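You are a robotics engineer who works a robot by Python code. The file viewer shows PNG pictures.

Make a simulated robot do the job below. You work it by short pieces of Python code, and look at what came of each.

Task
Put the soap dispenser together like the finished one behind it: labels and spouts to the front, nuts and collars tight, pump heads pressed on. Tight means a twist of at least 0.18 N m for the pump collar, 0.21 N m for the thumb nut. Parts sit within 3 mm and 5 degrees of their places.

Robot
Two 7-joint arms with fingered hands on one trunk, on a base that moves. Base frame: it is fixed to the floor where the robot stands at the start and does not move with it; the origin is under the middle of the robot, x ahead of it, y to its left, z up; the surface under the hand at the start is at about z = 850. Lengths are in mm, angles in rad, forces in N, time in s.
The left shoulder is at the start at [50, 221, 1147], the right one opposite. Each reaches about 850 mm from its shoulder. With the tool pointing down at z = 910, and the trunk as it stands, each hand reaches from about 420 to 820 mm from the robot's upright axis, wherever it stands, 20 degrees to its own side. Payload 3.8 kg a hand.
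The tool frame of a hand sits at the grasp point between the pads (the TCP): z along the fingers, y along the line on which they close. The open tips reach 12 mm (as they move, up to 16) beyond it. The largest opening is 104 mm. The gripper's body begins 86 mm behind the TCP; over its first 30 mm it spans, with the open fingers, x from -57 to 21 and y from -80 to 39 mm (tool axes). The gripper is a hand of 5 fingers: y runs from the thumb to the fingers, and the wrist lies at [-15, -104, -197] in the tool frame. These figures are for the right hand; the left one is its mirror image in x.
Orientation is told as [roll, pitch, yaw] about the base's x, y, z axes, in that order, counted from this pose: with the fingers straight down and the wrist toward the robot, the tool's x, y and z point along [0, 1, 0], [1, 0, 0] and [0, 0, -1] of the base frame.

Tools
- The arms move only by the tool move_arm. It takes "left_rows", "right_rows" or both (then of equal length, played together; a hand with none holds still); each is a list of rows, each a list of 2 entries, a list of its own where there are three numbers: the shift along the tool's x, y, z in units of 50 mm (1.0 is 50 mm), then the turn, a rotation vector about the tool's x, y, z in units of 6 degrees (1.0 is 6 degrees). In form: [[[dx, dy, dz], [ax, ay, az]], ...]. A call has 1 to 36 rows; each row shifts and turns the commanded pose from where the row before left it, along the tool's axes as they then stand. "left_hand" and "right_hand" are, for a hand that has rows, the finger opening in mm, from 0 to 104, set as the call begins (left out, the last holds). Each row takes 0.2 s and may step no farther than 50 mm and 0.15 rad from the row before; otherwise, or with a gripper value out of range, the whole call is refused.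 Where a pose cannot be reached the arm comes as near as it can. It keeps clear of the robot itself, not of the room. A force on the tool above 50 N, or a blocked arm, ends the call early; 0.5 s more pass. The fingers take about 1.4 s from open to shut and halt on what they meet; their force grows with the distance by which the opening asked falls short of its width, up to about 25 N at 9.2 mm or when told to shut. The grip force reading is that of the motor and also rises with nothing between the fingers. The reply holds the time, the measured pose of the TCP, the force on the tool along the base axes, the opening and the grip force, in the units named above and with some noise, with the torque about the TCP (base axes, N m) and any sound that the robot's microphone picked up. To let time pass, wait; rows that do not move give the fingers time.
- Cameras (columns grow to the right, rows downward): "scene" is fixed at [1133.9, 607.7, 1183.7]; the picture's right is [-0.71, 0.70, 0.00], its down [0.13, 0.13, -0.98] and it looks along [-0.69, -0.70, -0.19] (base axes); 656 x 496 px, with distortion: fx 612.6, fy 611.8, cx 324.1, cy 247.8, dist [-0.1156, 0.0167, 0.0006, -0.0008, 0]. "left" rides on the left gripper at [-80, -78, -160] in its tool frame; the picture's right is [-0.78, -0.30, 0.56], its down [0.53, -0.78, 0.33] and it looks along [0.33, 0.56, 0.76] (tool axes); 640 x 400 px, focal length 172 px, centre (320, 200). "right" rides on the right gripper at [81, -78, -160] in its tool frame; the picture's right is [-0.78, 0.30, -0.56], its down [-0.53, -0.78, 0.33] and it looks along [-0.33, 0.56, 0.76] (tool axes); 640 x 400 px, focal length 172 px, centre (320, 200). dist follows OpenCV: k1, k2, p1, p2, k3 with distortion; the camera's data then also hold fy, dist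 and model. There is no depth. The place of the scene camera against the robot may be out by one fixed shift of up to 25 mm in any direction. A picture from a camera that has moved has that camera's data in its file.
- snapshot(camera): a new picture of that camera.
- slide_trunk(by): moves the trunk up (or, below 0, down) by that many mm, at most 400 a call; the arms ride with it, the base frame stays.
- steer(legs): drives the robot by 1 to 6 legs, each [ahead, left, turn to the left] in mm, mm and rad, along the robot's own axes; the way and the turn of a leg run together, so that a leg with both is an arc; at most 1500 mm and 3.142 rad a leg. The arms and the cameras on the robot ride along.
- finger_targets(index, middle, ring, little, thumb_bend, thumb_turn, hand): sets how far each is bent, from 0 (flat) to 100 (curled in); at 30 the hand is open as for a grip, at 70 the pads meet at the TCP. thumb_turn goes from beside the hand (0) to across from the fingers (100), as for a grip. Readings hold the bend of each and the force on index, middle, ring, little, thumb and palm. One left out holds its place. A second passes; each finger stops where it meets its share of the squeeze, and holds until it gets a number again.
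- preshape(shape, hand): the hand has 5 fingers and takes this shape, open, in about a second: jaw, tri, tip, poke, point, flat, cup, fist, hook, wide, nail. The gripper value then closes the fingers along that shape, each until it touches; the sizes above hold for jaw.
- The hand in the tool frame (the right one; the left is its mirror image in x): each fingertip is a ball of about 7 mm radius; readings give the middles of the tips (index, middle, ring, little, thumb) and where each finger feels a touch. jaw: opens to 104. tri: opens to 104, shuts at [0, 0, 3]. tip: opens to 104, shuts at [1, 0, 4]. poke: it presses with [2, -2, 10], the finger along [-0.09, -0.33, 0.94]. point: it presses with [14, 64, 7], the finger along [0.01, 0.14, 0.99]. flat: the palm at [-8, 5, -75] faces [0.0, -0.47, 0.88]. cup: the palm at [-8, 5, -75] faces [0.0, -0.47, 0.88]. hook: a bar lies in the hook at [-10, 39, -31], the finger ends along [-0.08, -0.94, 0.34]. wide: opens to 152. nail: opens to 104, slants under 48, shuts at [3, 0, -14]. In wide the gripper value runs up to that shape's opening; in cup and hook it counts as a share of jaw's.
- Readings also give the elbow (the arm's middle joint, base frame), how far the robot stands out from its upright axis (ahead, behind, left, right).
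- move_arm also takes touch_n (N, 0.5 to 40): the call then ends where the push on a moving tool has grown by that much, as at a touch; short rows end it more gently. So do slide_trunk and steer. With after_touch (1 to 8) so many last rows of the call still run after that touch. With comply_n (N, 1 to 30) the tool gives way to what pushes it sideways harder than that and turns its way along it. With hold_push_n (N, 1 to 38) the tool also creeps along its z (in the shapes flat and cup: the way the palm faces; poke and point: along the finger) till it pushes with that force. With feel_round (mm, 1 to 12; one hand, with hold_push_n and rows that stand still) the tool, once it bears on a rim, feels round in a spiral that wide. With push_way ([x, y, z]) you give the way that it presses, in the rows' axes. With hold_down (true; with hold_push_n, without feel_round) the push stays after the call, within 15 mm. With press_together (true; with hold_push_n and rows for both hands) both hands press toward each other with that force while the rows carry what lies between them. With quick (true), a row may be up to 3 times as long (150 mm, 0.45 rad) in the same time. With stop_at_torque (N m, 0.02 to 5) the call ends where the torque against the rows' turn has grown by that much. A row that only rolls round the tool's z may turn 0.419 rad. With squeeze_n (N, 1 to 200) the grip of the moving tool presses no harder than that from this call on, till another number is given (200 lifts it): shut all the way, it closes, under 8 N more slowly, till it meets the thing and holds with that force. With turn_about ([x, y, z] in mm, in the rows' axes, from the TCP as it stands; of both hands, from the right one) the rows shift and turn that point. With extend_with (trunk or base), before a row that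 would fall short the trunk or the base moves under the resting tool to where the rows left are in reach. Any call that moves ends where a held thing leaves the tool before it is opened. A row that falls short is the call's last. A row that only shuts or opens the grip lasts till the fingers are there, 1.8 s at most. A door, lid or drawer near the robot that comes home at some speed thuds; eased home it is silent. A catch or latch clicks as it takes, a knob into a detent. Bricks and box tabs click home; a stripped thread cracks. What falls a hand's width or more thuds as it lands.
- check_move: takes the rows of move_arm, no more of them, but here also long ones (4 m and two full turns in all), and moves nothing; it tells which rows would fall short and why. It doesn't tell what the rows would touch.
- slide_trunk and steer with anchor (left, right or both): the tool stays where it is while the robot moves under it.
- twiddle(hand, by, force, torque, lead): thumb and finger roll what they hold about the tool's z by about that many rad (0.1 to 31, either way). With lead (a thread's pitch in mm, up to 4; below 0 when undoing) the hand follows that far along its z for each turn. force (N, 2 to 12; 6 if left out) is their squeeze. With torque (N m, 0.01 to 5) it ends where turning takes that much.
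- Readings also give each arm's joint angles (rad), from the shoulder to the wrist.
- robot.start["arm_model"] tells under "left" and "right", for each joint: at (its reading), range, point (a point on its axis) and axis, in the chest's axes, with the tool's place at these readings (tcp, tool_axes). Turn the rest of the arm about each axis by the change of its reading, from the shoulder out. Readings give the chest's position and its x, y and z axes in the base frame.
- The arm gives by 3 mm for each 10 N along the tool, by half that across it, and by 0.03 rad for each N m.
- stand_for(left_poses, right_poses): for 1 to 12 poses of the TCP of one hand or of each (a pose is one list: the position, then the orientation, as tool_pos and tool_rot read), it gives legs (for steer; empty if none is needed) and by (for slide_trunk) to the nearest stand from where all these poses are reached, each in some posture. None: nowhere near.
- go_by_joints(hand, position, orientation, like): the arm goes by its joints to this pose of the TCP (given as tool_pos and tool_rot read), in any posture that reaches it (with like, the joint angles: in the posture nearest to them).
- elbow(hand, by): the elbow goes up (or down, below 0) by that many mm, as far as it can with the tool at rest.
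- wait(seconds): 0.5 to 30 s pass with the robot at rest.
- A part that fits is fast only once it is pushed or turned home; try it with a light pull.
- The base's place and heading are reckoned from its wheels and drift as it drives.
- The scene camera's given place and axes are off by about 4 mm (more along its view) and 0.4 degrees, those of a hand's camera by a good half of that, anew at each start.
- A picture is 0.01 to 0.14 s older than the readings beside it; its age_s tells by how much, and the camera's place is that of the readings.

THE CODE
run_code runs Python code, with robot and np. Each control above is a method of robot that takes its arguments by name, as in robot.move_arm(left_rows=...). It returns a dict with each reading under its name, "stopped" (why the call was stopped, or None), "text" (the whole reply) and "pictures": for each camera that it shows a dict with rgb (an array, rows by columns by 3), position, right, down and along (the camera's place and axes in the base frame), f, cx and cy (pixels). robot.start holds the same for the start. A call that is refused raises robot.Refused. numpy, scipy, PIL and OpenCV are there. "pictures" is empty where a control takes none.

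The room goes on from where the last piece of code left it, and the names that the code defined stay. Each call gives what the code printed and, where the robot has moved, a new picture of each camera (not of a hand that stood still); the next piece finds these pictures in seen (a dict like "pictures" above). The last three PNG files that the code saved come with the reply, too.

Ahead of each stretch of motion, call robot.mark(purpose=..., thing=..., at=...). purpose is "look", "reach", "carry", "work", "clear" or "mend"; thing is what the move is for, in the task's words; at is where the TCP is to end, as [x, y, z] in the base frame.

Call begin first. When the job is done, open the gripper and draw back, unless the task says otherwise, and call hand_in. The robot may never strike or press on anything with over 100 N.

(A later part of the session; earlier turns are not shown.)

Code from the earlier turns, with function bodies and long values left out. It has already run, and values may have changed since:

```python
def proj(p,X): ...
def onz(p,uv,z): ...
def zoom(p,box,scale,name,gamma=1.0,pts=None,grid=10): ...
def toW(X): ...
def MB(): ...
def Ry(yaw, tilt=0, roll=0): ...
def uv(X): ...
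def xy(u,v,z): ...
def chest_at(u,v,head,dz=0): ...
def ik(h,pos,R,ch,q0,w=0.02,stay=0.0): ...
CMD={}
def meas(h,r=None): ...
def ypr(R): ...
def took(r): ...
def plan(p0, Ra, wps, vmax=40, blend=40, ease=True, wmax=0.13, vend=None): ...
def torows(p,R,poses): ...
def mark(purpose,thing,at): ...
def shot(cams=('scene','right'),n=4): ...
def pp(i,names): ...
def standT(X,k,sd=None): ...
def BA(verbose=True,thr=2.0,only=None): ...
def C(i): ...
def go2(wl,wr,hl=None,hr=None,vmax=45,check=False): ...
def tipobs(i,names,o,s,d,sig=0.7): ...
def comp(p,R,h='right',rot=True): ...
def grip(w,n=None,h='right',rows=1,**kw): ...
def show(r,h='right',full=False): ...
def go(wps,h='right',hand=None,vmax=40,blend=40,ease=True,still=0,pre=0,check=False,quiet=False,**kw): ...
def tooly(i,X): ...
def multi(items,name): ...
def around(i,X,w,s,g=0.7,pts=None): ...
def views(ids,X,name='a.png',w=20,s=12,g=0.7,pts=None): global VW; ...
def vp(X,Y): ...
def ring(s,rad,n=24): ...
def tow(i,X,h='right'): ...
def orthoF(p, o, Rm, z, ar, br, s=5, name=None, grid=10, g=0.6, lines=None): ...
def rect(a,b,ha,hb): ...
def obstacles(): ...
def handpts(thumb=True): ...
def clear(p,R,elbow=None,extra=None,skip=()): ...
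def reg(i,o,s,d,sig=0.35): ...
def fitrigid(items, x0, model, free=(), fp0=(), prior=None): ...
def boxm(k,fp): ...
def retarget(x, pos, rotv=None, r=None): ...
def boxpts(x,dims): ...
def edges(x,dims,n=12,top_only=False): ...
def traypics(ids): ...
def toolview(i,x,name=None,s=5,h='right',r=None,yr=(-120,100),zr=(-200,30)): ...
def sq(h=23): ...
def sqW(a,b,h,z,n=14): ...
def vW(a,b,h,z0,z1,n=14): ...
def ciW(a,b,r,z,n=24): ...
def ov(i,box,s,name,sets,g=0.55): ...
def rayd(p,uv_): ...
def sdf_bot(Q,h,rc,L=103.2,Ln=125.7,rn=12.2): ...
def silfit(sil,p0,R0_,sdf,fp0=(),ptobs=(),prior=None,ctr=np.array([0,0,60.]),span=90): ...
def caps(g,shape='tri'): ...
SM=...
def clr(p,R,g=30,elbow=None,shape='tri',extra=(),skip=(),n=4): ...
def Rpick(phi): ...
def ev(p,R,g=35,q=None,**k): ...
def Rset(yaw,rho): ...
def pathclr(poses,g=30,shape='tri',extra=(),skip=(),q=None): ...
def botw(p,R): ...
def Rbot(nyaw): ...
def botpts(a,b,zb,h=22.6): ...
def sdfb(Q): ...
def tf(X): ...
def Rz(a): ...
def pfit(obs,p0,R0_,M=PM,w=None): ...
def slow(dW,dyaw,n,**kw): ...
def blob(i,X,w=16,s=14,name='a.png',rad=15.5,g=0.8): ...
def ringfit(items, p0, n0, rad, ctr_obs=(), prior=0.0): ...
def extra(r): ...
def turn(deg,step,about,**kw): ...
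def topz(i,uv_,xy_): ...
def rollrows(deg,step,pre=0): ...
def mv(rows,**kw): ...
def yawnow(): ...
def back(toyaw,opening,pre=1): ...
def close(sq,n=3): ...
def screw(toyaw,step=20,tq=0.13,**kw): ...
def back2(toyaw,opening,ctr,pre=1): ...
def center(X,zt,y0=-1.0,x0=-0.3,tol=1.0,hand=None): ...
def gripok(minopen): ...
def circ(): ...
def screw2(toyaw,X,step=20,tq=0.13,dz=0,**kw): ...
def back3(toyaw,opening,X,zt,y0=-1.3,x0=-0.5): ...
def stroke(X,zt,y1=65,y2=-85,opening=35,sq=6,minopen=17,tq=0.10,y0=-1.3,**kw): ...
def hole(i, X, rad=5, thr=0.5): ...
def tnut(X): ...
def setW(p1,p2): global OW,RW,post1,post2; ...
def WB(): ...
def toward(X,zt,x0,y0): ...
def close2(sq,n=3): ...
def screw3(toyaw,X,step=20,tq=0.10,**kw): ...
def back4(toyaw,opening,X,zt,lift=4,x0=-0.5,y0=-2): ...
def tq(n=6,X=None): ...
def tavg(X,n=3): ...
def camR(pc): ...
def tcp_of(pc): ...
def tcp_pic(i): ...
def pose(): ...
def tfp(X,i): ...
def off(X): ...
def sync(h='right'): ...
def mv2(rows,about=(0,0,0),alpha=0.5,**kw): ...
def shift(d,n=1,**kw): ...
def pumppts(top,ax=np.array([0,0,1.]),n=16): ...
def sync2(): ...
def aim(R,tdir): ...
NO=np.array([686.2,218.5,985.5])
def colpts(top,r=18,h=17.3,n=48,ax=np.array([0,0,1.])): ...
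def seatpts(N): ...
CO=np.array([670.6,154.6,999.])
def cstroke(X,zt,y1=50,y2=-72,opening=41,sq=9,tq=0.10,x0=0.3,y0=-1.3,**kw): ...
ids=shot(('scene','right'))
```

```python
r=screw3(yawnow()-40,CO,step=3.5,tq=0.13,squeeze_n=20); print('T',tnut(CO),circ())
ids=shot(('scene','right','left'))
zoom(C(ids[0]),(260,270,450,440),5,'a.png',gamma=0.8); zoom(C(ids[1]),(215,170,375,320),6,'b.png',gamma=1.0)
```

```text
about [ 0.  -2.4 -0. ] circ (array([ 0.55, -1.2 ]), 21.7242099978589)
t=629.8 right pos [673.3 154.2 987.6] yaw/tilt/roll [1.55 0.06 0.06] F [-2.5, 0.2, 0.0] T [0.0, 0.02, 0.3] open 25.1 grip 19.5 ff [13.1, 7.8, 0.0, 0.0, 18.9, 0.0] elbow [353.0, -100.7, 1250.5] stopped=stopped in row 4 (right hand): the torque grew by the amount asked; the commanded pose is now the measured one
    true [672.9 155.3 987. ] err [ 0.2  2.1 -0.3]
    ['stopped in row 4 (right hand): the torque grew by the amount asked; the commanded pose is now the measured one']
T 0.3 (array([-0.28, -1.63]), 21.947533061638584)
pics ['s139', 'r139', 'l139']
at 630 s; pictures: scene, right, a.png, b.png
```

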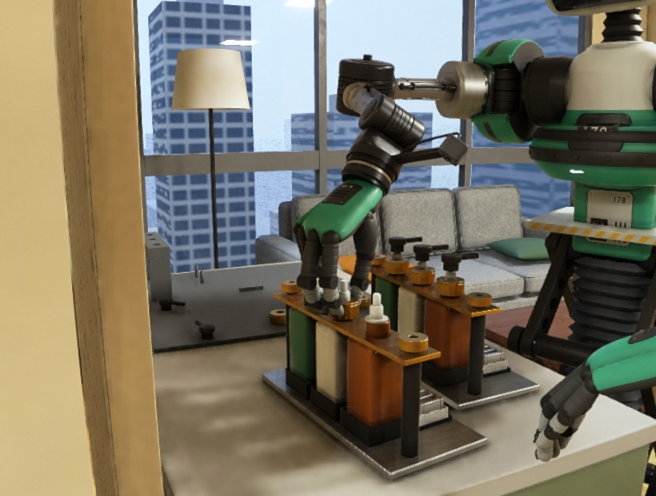

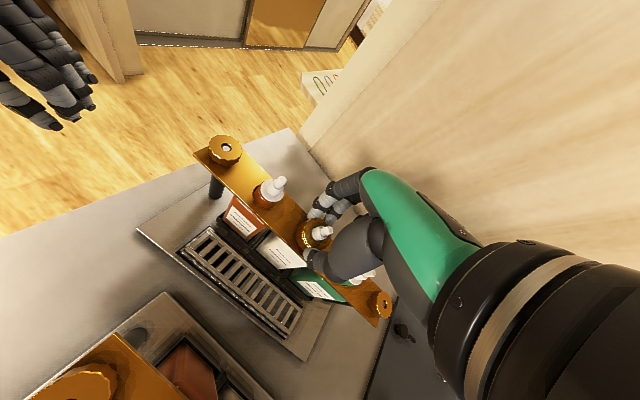

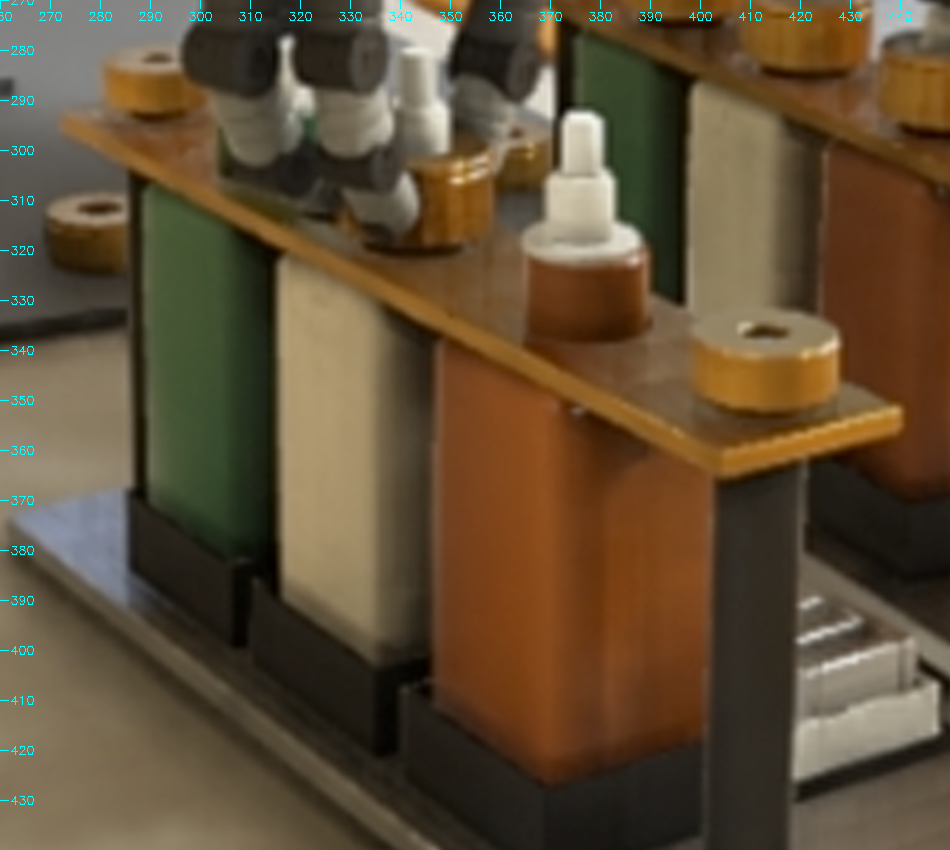

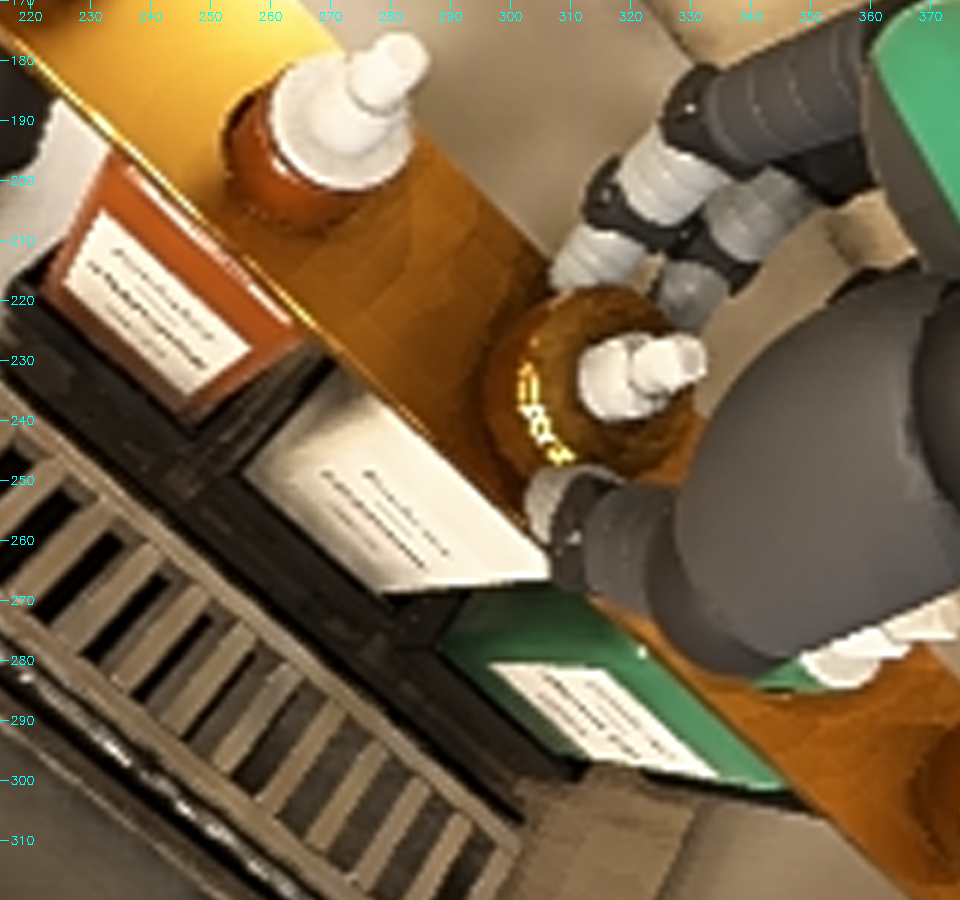

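```python
zoom(C('r139'),(220,195,345,305),9,'b.png',gamma=1.6)
def hd(i,a,b,z):
    A=onz(C(i),a,z);B=onz(C(i),b,z); d=A-B; return round(np.degrees(np.arctan2(d[1],d[0]))-90,1),round(np.linalg.norm(d),1),toW(A).round(1),toW(B).round(1)
print(hd('r139',(268.4,248.4),(285.6,264.4),915)); print(hd('r139',(229.9,213.0),(249.3,231.1),915)); print(hd('r139',(305,284),(322,297),915))
```

```text
(-14.0, 31.7, array([-23.4,  17.1,  56.2]), array([-23.7, -14.6,  56.2]))
(-14.1, 32.4, array([-23.2,  82.6,  56.2]), array([-23.5,  50.2,  56.2]))
(-9.2, 32.8, array([-25.6, -53.4,  56.2]), array([-23.1, -86.1,  56.2]))
at 630 s; pictures: b.png
```

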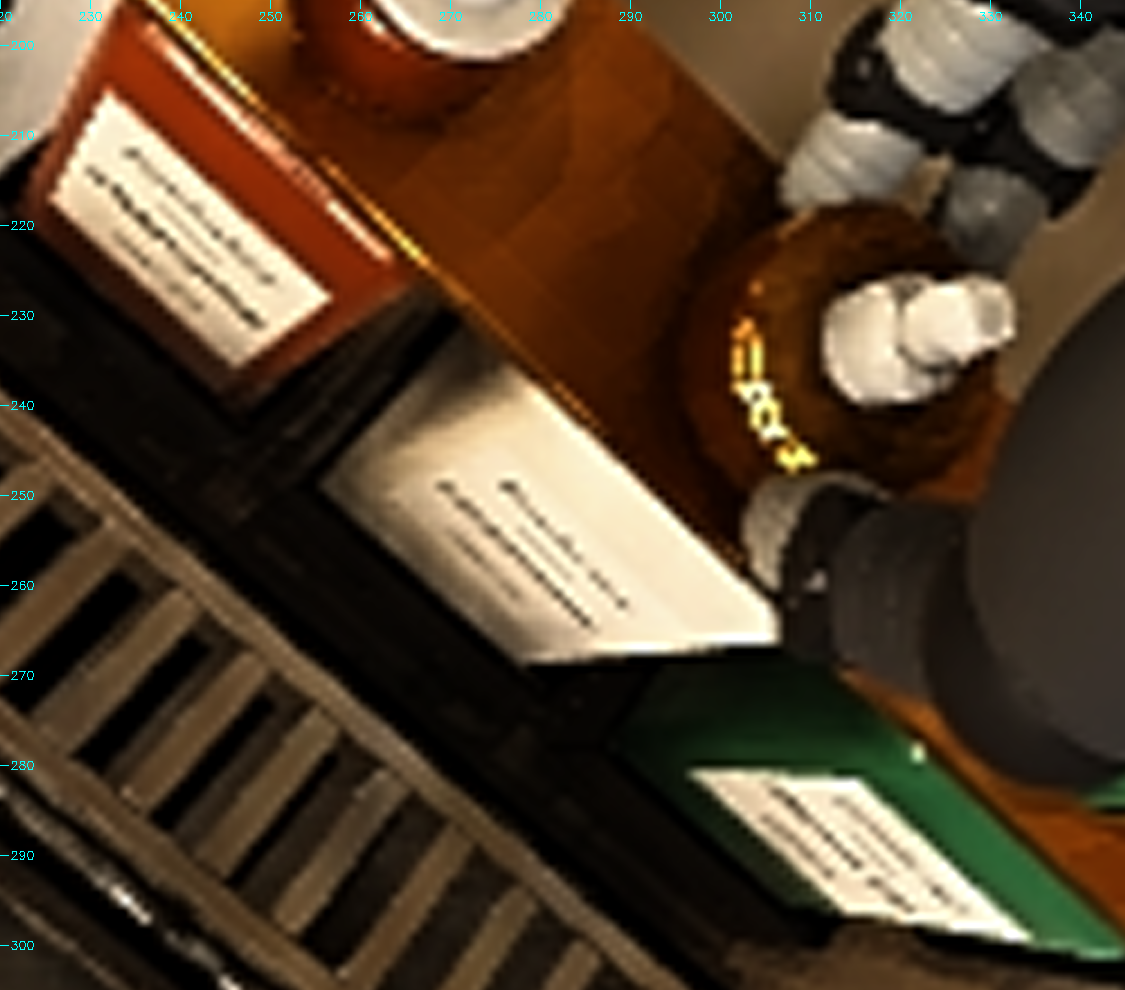

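```python
sync2(); p,R=CMD['right']; CB=np.array([510.7,-148.6,876]); Rc=Ry(-21); pc_=np.r_[CB[:2],873]+Rc@[0,1.0,0]
wps=[(p+[0,0,58],R),(np.array([590,-60,1040.]),Ry(-14)),(pc_+[0,0,70],Rc),(pc_+[0,0,26],Rc)]
poses=plan(p,R,wps,42,[22,60,30]); pathclr(poses,32,skip=('creamN',))
robot.mark(purpose='reach',thing='pump collar',at=[float(v) for v in pc_])
go(wps,hand=48,vmax=42,blend=[22,60,30],pre=3)
ids=shot(); print(blob(ids[1],CB,30,12,'b.png',18),tfp(CB,ids[1]))
```

```text
margin 0.47 [('creamB', 15), ('colB', 16), ('creamP', 18), ('greenP', 24), ('cream', 28), ('mat', 29), ('orangeN', 31)]
t=634.7 right pos [ 507.2 -146.5  900.1] yaw/tilt/roll [-21.77  -0.11  -0.11] F [-0.6, -0.7, 0.1] T [-0.01, 0.02, -0.01] open 48.6 grip 0.0 ff [0.0, 0.0, 0.0, 0.0, 0.0, 0.1] elbow [148.1, -280.9, 1236.0] stopped=None
    cmd-meas [ 4.4 -2.5 -1.1] [0.15 0.06 0.77] rows 17
pics ['s140', 'r140']
(277, 202) [-0.3  4.7 22.3]
at 635 s; pictures: scene, right, b.png
```

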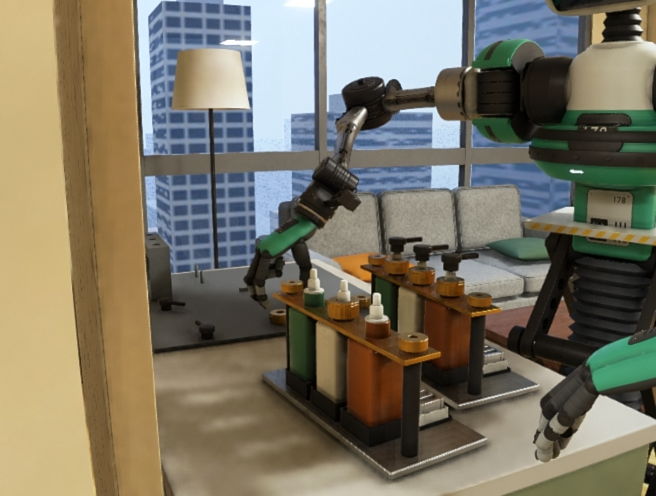

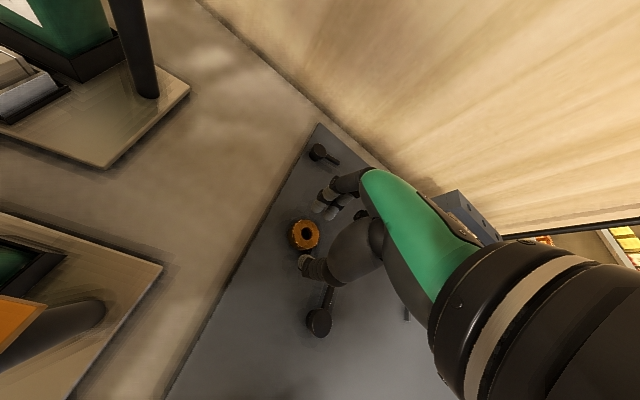

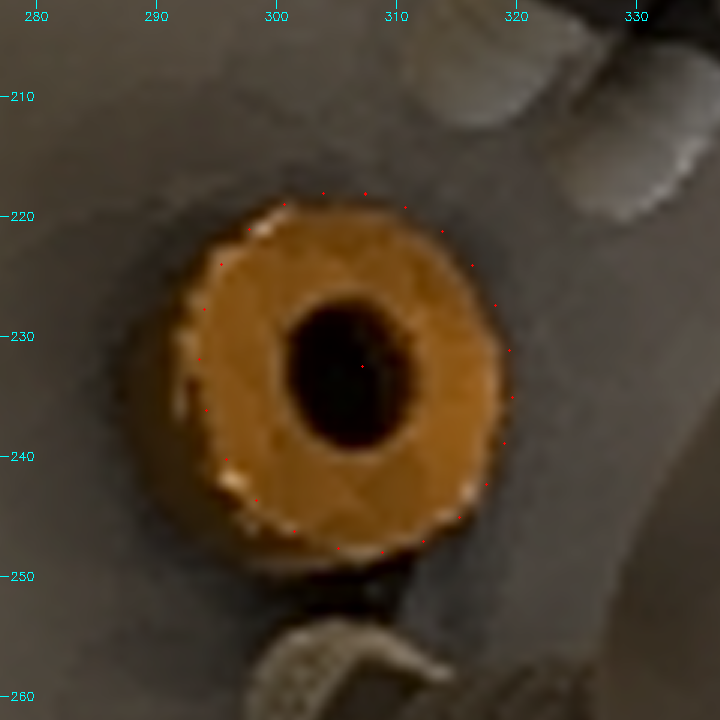

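```python
def pickcol(i,u,zg=873,sq=12):
    X=onz(C(i),u,876); o=tfp(X,i); print(X,o)
    CMD['right']=(CMD['right'][0],tcp_pic(i)[1]); p,R=CMD['right']; z=(tcp_pic(i)[0][2]+meas('right')[0][2])/2
    d=R@np.array([o[0]-0.2,o[1]+1.0,0]); d[2]=zg-z
    r=go([(p+[d[0],d[1],-6],R),(p+d,R)],vmax=12,blend=3,touch_n=4)
    if r['stopped']: return
    r=grip(0,sq,rows=5); print(circ(),gripok(22))
pickcol('r140',(306.2,233.1))
ids=shot(); zoom(C(ids[1]),(286,201,346,261),11,'b.png',gamma=0.7)
```

```text
[ 509.87 -147.24  876.  ] [ 0.6  3.4 22.3]
t=636.3 right pos [ 511.8 -148.3  871.9] yaw/tilt/roll [-21.77  -0.11   0.  ] F [0.2, 0.3, -0.1] T [0.0, -0.02, 0.0] open 48.6 grip 0.0 ff [0.0, 0.0, 0.0, 0.0, 0.0, 0.1] elbow [163.0, -273.8, 1224.9] stopped=None
    cmd-meas [ 4.1 -1.9  0.9] [-0.02  0.02 -0.  ] rows 5
t=638.3 right pos [ 511.8 -148.4  872.2] yaw/tilt/roll [-21.77  -0.23  -0.  ] F [-0.5, 0.2, -0.2] T [0.0, -0.03, -0.01] open 27.7 grip 12.3 ff [5.2, 5.7, 0.0, 0.0, 10.4, 0.0] elbow [162.3, -275.9, 1228.6] stopped=None
    {'right_mean force': [-0.08, -0.05, 0.22], 'right_touch': [[8.0, 16.5, 4.3], [-6.7, 15.3, 3.8], None, None, [1.5, -17.0, 3.0]]}
    tips [[9.7, 20.9, 3.9], [-8.6, 20.4, 4.0], [-25.4, -6.0, -63.6], [-36.1, -7.2, -67.8], [-0.5, -22.2, 2.8]] q [1.503, 1.368, -1.99, 1.951, 0.586, -0.869, 1.457] chest [40.0, 228.4, 1251.0]
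(array([1.11, 0.18]), 22.433885618713884) True
pics ['s141', 'r141']
at 638 s; pictures: scene, right, b.png
```

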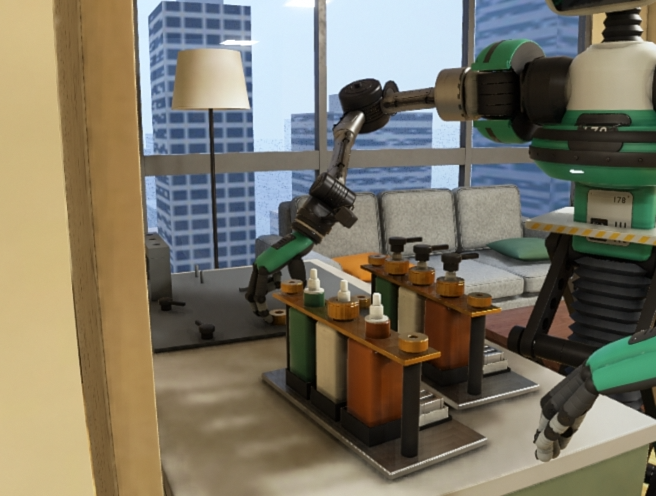

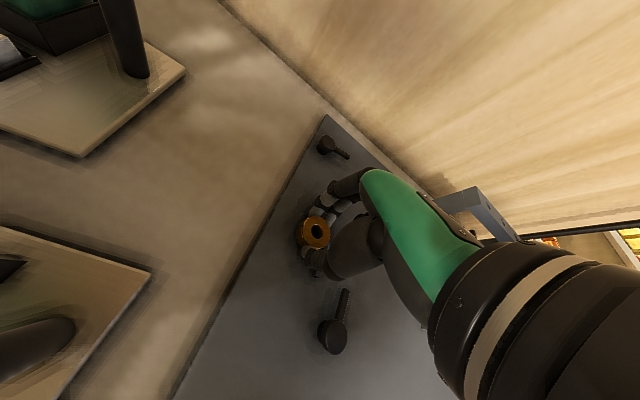

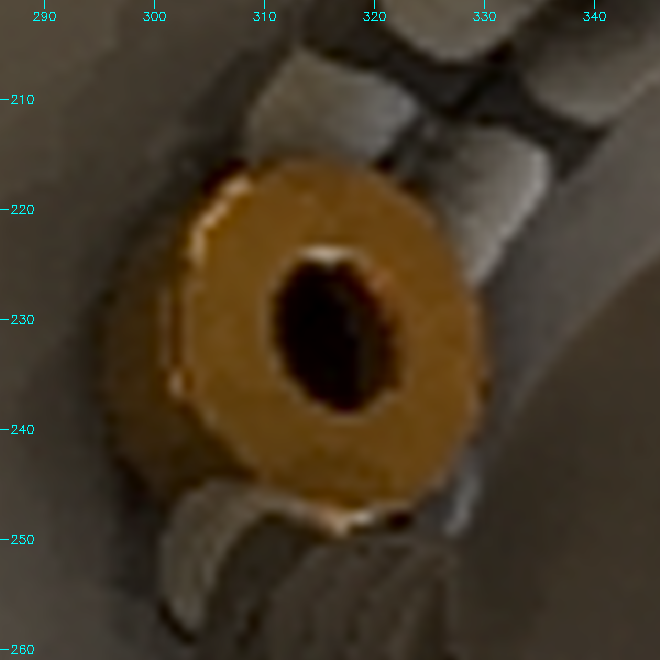

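```python
SM.pop('colB',None)
def carrycol(N,yaw=45,via=np.array([630,0,1070.]),oc=(1.0,0.0)):
    sync2(); p,R=CMD['right']; R2=Ry(yaw); h2=np.r_[N[:2],1034]-R2@[oc[0],oc[1],0]
    wps=[(p+[0,0,70],R),(via,Ry(0.7*yaw+0.3*ypr(R)[0])),(h2+[-4,-10,30],R2),(h2,R2)]
    poses=plan(p,R,wps,40,[40,60,22]); pathclr(poses,24,extra=[((0,0,-3),(0,0,-3),19)],skip=('mat',))
    robot.mark(purpose='carry',thing='pump collar',at=[float(N[0]),float(N[1]),996.])
    r=go(wps,blend=[40,60,22]); print(circ())
    return shot(('scene','right','left'))
def views(ids,N,Xc=None,z=1012):
    P=np.r_[N[:2],z]; sets=([colpts(Xc,17.4)] if Xc is not None else [np.zeros((0,3))+P])+[seatpts(N)]
    sets=[s for s in sets if len(s)]
    u=proj(C(ids[0]),P); ov(ids[0],(int(u[0])-32,int(u[1])-36,int(u[0])+32,int(u[1])+48),9,'a.png',sets,g=0.8)
    ov(ids[1],(276,205,342,261),11,'b.png',sets,g=1.1)
    u=proj(C(ids[2]),P); ov(ids[2],(int(u[0])-32,int(u[1])-32,int(u[0])+34,int(u[1])+34),10,'c.png',sets,g=0.8)
def colguess(i,u,zt=-3.6):
    p_,R_=tcp_pic(i); return onz(C(i),u,p_[2]-zt)
ids=carrycol(NO); Xc=colguess(ids[1],(316.6,231.3)); print(Xc,NO); views(ids,NO,Xc)
```

```text
margin 0.47 [('orangeP', 4), ('orangeB', 16), ('orangeN', 26), ('creamP', 36), ('greenP', 37), ('creamN', 39), ('creamB', 40)]
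t=642.0 right pos [ 685.7  216.7 1034.8] yaw/tilt/roll [45.26 -0.11  0.46] F [-0.5, 0.5, -0.7] T [0.01, -0.02, 0.0] open 27.6 grip 12.1 ff [5.2, 5.9, 0.0, 0.0, 10.4, 0.0] elbow [361.7, -70.7, 1257.2] stopped=None
    cmd-meas [ 1.2  1.1 -0.8] [-0.4  -0.24 -0.26] rows 16
(array([1.1 , 0.51]), 22.129592607730597)
pics ['s142', 'r142', 'l142']
[ 685.13  217.69 1038.44] [686.2 218.5 985.5]
at 642 s; pictures: scene, right, a.png, b.png, c.png
```

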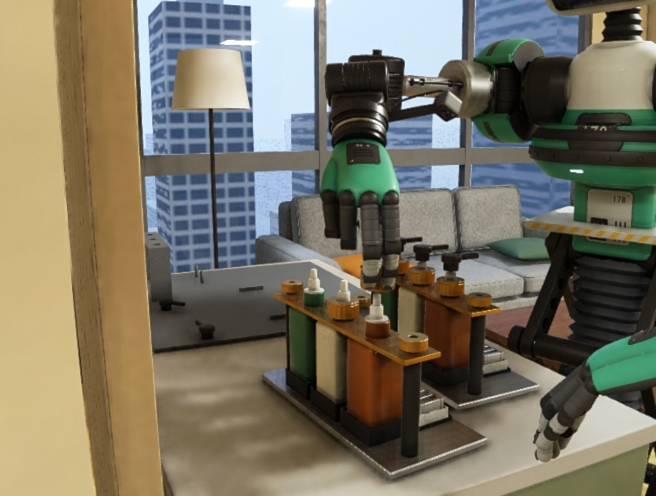

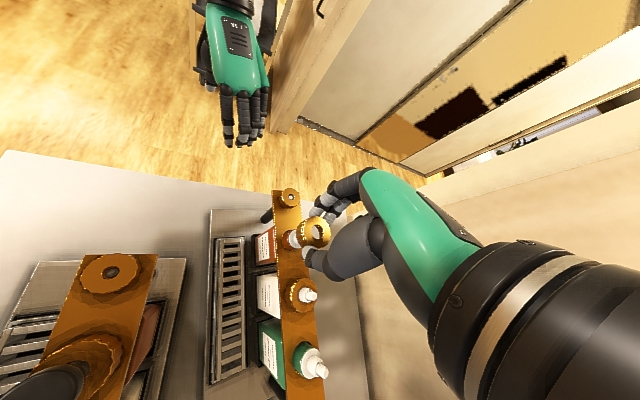

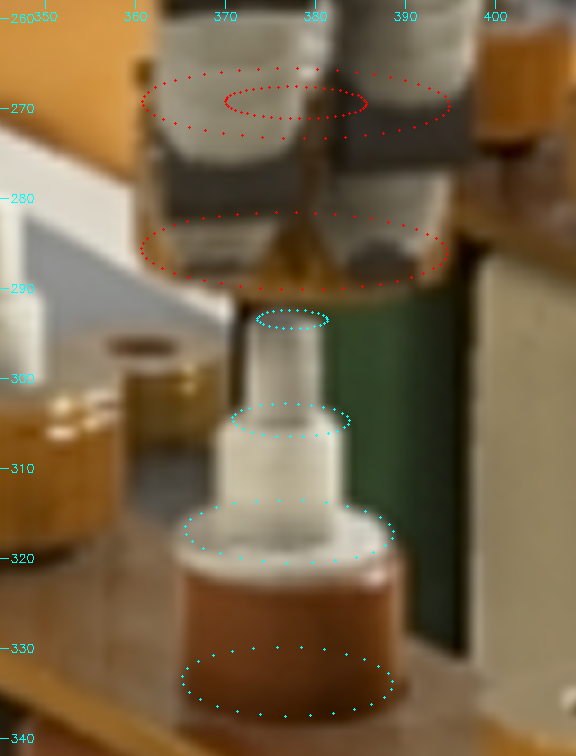

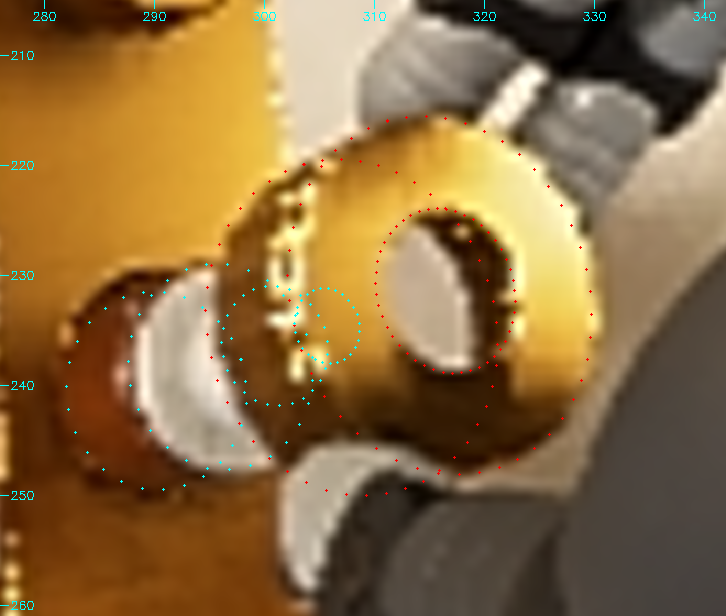

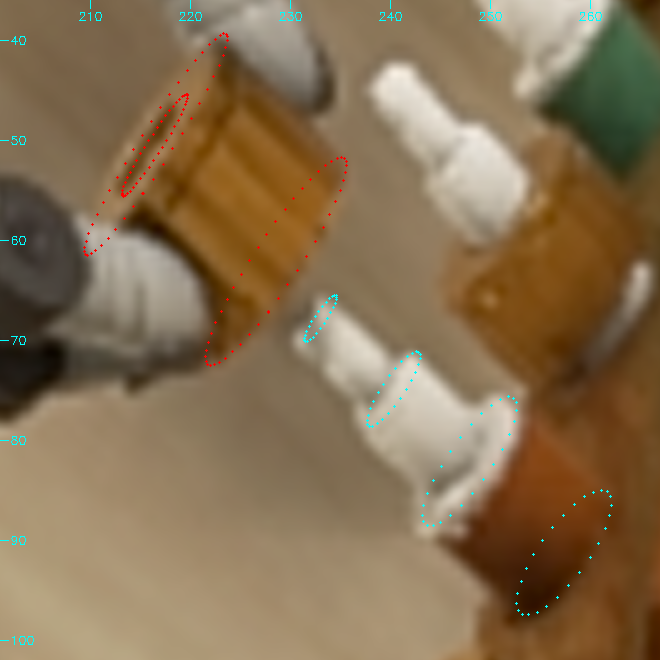

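```python
p,R=CMD['right']
go([(p+[1.4,0.4,-5],R),(p+[1.4,0.4,-27],R)],vmax=14,blend=3)
ids=shot(('scene','right','left')); Xc=colguess(ids[1],(316.6,231.3)); print(Xc,NO); views(ids,NO,Xc,1000)
```

```text
t=643.0 right pos [ 688.3  218.8 1008.6] yaw/tilt/roll [45.26 -0.11  0.46] F [-0.1, 0.8, 0.2] T [-0.02, 0.04, 0.0] open 27.5 grip 11.7 ff [5.7, 5.4, 0.0, 0.0, 10.7, 0.1] elbow [361.9, -67.4, 1239.0] stopped=None
    cmd-meas [ 0.  -0.6 -1.6] [-0.4  -0.24 -0.26] rows 4
pics ['s143', 'r143', 'l143']
[ 686.14  218.85 1010.98] [686.2 218.5 985.5]
at 643 s; pictures: scene, right, a.png, b.png, c.png
```

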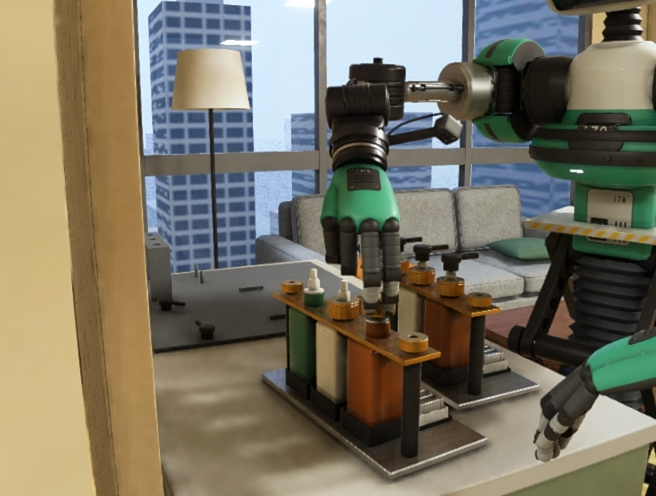

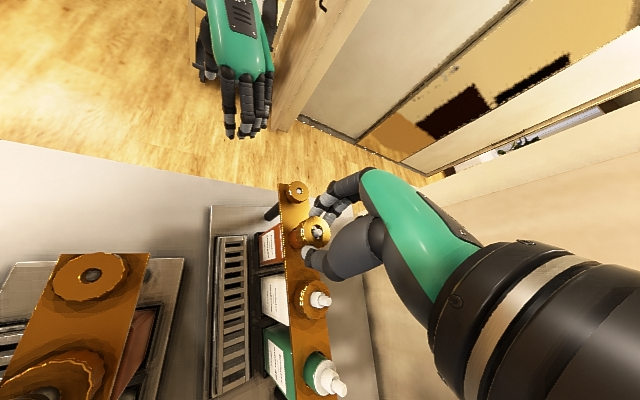

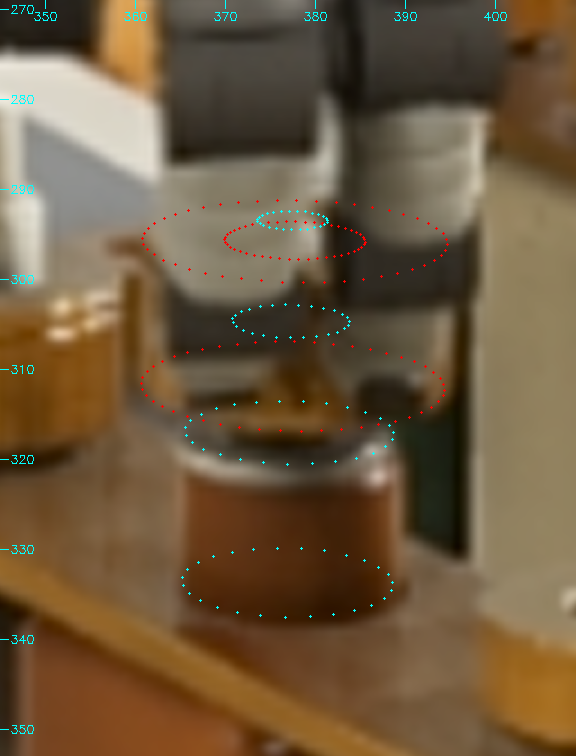

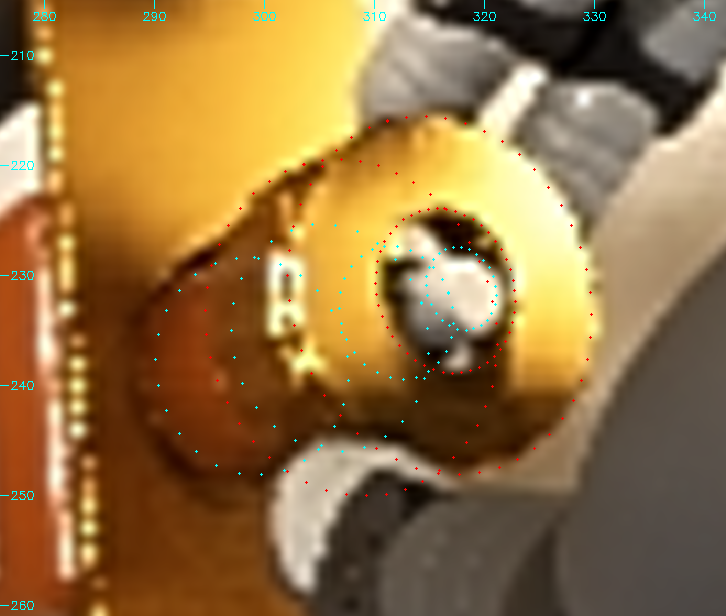

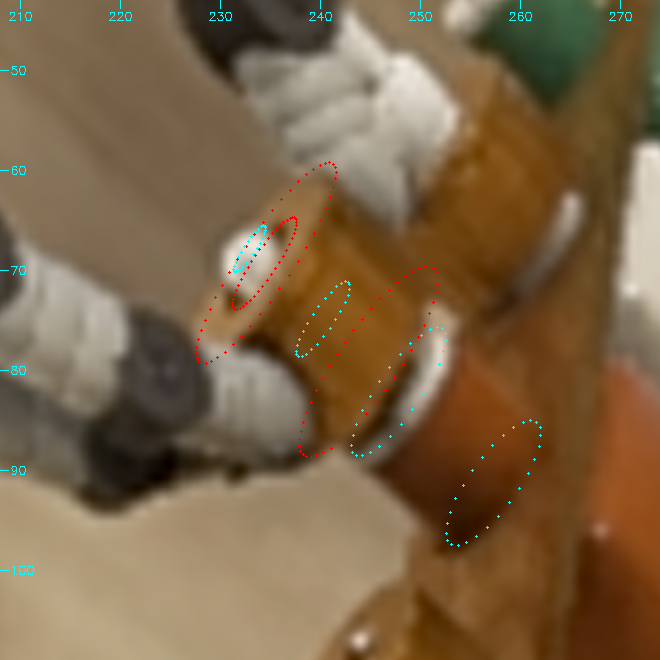

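```python
p,R=CMD['right']
r=go([(p+[0.6,-0.6,-4],R),(p+[0.6,-0.6,-18],R)],vmax=5,blend=2,touch_n=3); print(pose()[0],circ())
ids=shot(('scene','right','left')); Xc=colguess(ids[1],(316.6,231.3)); print(Xc,NO); views(ids,NO,Xc,1000)
```

```text
t=644.6 right pos [688.3 217.7 998.2] yaw/tilt/roll [45.26 -0.11  0.46] F [-0.3, -0.5, -0.7] T [0.02, 0.0, 0.0] open 27.4 grip 12.1 ff [5.8, 5.2, 0.0, 0.0, 11.3, 0.0] elbow [362.8, -62.6, 1237.1] stopped=stopped in row 5 (right hand): the force on the tool changed by as much as was asked; the commanded pose now lies on the row's line, as far along as the tool got
    cmd-meas [ 0.6 -0.1  0. ] [-0.4  -0.24 -0.26] rows 6
[688.42 217.14 997.28] (array([ 1.56, -0.73]), 22.15088713386185)
pics ['s144', 'r144', 'l144']
[ 687.42  217.88 1000.88] [686.2 218.5 985.5]
at 645 s; pictures: scene, right, a.png, b.png, c.png
```

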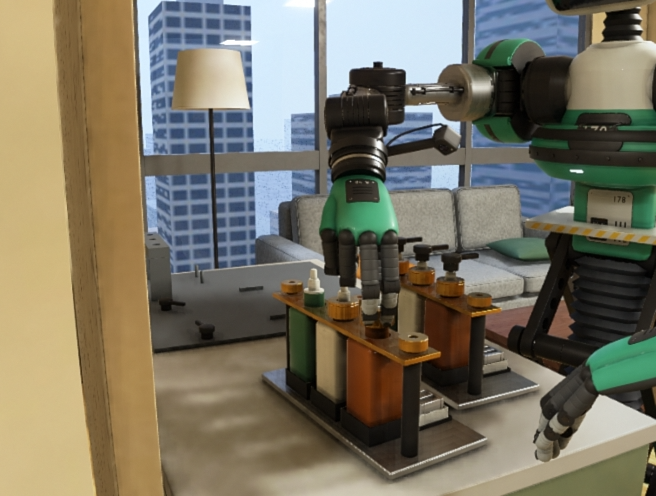

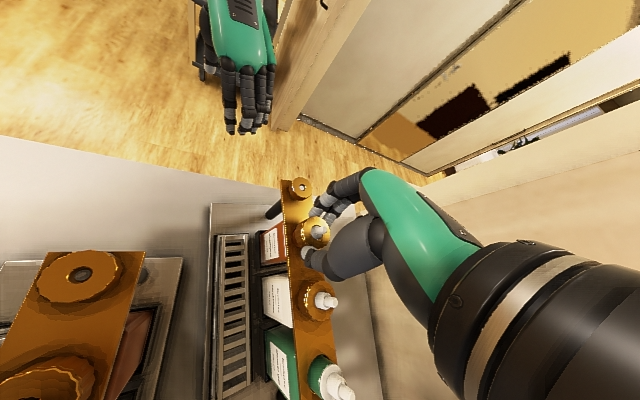

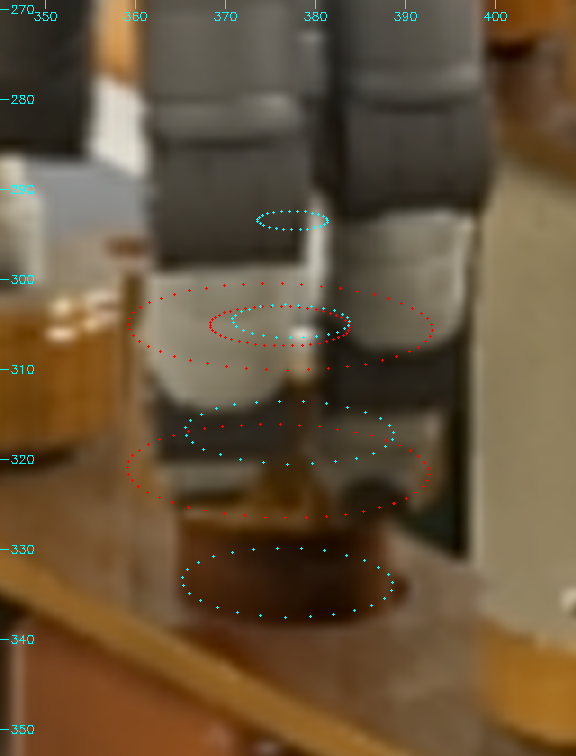

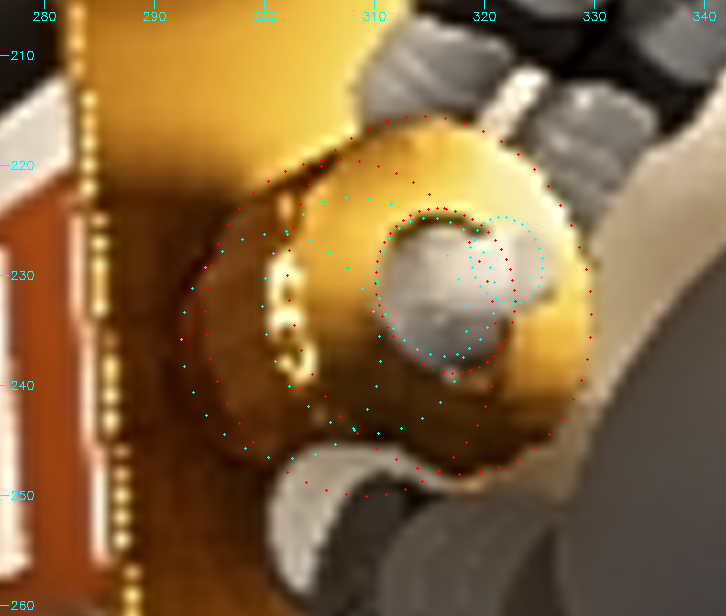

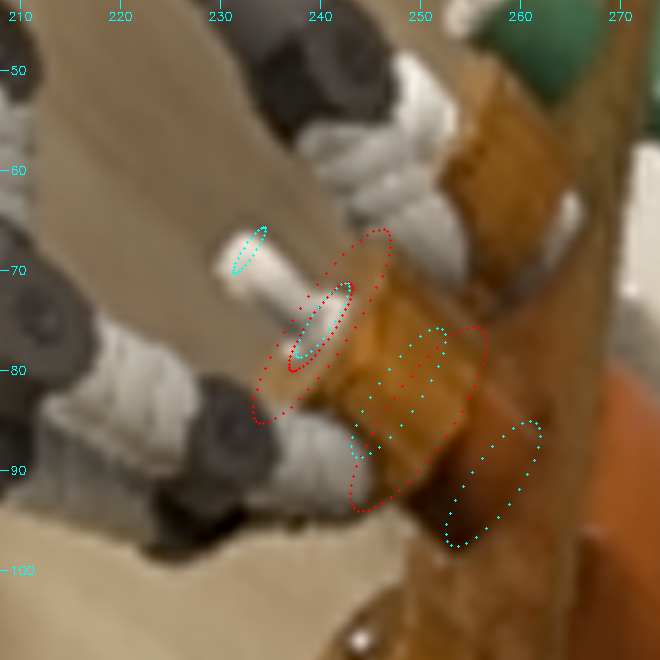

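```python
robot.mark(purpose='work',thing='pump collar',at=[float(NO[0]),float(NO[1]),988.])
sync2(); CO=np.array([686.8,218.3,999.]); print(off(CO))
r=mv2(rollrows(yawnow()+54,14),about=(1.2,-0.5,0),hold_push_n=3,stop_at_torque=0.15); print(circ(),tnut(CO))
sync2()
if not r['stopped']:
  for zt in [995.3,994.4,993.5]:
    r=cstroke(CO,zt,y1=60,y2=-54)
    if r is None or r['stopped']: break
ids=shot(('scene','right'))
zoom(C(ids[0]),(340,270,440,370),7,'a.png',gamma=0.8); zoom(C(ids[1]),(286,201,346,261),10,'b.png',gamma=1.0)
```

```text
[ 2.  -0.3 -1.7]
t=646.8 right pos [686.9 217.8 996.4] yaw/tilt/roll [-54.26  -0.06   0.17] F [-0.4, 1.8, 2.4] T [-0.05, -0.02, 0.05] open 27.2 grip 11.7 ff [5.8, 4.3, 0.1, 0.0, 11.3, 0.0] elbow [361.0, 78.5, 1236.0] stopped=None
    true [685.5 216.5 996. ] err [-1.  -0.3 -1.7]
(array([-0.14, -0.64]), 22.706118246264115) 0.05
t=648.8 right pos [687.3 219.  994.8] yaw/tilt/roll [60.1  -0.17  0.52] F [-0.7, 1.0, 0.0] T [0.02, 0.03, 0.0] open 41.8 grip 0.1 ff [0.0, 0.0, 0.0, 0.0, 0.0, 0.0] elbow [365.4, -48.7, 1204.1] stopped=None
    true [686.8 218.9 994.2] err [-0.9 -0.4 -1.1]
   off [-0.  -0.8 -0.6]
t=650.3 right pos [687.6 218.8 994.7] yaw/tilt/roll [60.05 -0.23  0.52] F [0.3, -0.8, 1.1] T [0.03, 0.0, 0.02] open 31.0 grip 7.1 ff [3.0, 2.4, 0.0, 0.0, 6.0, 0.0] elbow [365.4, -48.7, 1204.1] stopped=None
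    {'right_mean force': [-0.26, -0.38, 0.15]}
    true [687.1 218.6 994.1] err [-0.3 -0.5 -0.9]
   about [ 0.1 -0.8 -0. ] circ (array([1.21, 0.3 ]), 22.905658598384665)
t=652.2 right pos [687.  220.1 993.8] yaw/tilt/roll [-53.74   0.    -0.17] F [-2.2, 0.0, 0.3] T [0.0, -0.01, 0.04] open 28.4 grip 9.2 ff [3.6, 3.1, 0.1, 0.0, 8.3, 0.0] elbow [360.7, 82.6, 1222.0] stopped=None
    true [687.5 218.4 993. ] err [ 0.3  0.8 -1.5]
   T 0.044 (array([ 1.52, -0.55]), 23.04394050733282)
t=654.3 right pos [687.  219.8 995. ] yaw/tilt/roll [60.1  -0.23  0.17] F [-0.2, -0.4, 0.2] T [-0.05, -0.01, 0.0] open 41.7 grip 0.1 ff [0.0, 0.0, 0.0, 0.0, 0.1, 0.0] elbow [365.3, -47.1, 1207.2] stopped=None
    true [686.4 219.4 995.6] err [-1.3  0.2  1.2]
   off [-0.5 -1.1  0.7]
t=656.0 right pos [687.3 219.8 994.7] yaw/tilt/roll [60.1  -0.11  0.17] F [0.4, 0.5, -0.6] T [0.04, 0.01, -0.01] open 30.4 grip 9.2 ff [4.1, 3.5, 0.0, 0.1, 7.9, 0.0] elbow [365.3, -47.1, 1207.2] stopped=None
    {'right_mean force': [-0.15, 0.18, 0.26]}
    true [686.8 219.4 995.2] err [-0.5  0.1  0.5]
   about [-0.3 -1.1 -0. ] circ (array([-1.7, -0.2]), 22.86450786951482)
t=657.9 right pos [687.2 217.5 994.6] yaw/tilt/roll [-54.37   0.17  -0.06] F [-0.7, 1.4, -1.3] T [-0.02, 0.0, 0.07] open 29.6 grip 6.0 ff [3.2, 2.8, 0.0, 0.0, 7.5, 0.0] elbow [358.8, 86.8, 1221.0] stopped=None
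    true [689.4 217.2 994.2] err [ 1.8 -0.4 -0.8]
   T 0.07 (array([-1.71, -1.04]), 23.500705139426024)
t=660.0 right pos [687.7 220.  993.6] yaw/tilt/roll [59.93 -0.17  0.46] F [0.3, -0.1, -0.5] T [0.01, -0.05, -0.02] open 41.5 grip 0.0 ff [0.0, 0.1, 0.0, 0.0, 0.0, 0.0] elbow [364.8, -44.3, 1203.9] stopped=None
    true [686.  219.7 993.6] err [-1.7  0.4  0.1]
   off [-0.5 -1.3  0.1]
t=661.5 right pos [688.  220.2 993.6] yaw/tilt/roll [59.93 -0.11  0.57] F [0.6, 0.2, 0.4] T [0.03, 0.02, -0.01] open 25.9 grip 5.8 ff [3.9, 4.2, 0.0, 0.1, 7.4, 0.0] elbow [364.8, -44.3, 1203.9] stopped=None
    {'right_mean force': [0.09, 0.16, -0.05]}
    true [686.3 219.9 993.6] err [-0.9  0.5  0.1]
   about [-0.7 -1.1 -0. ] circ (array([ 1.75, -1.26]), 22.467381546750975)
t=663.4 right pos [689.5 218.5 993.1] yaw/tilt/roll [-53.74   0.     0.11] F [-1.6, -0.6, -0.7] T [-0.02, 0.0, 0.04] open 26.4 grip 8.6 ff [3.8, 4.6, 0.1, 0.1, 8.4, 0.0] elbow [364.6, 80.4, 1220.2] stopped=None
    true [690.3 217.8 992.8] err [ 2.2  0.  -0.8]
   T 0.039 (array([-0.4 , -2.25]), 23.2569661202952)
pics ['s145', 'r145']
at 663 s; pictures: scene, right, a.png, b.png
```

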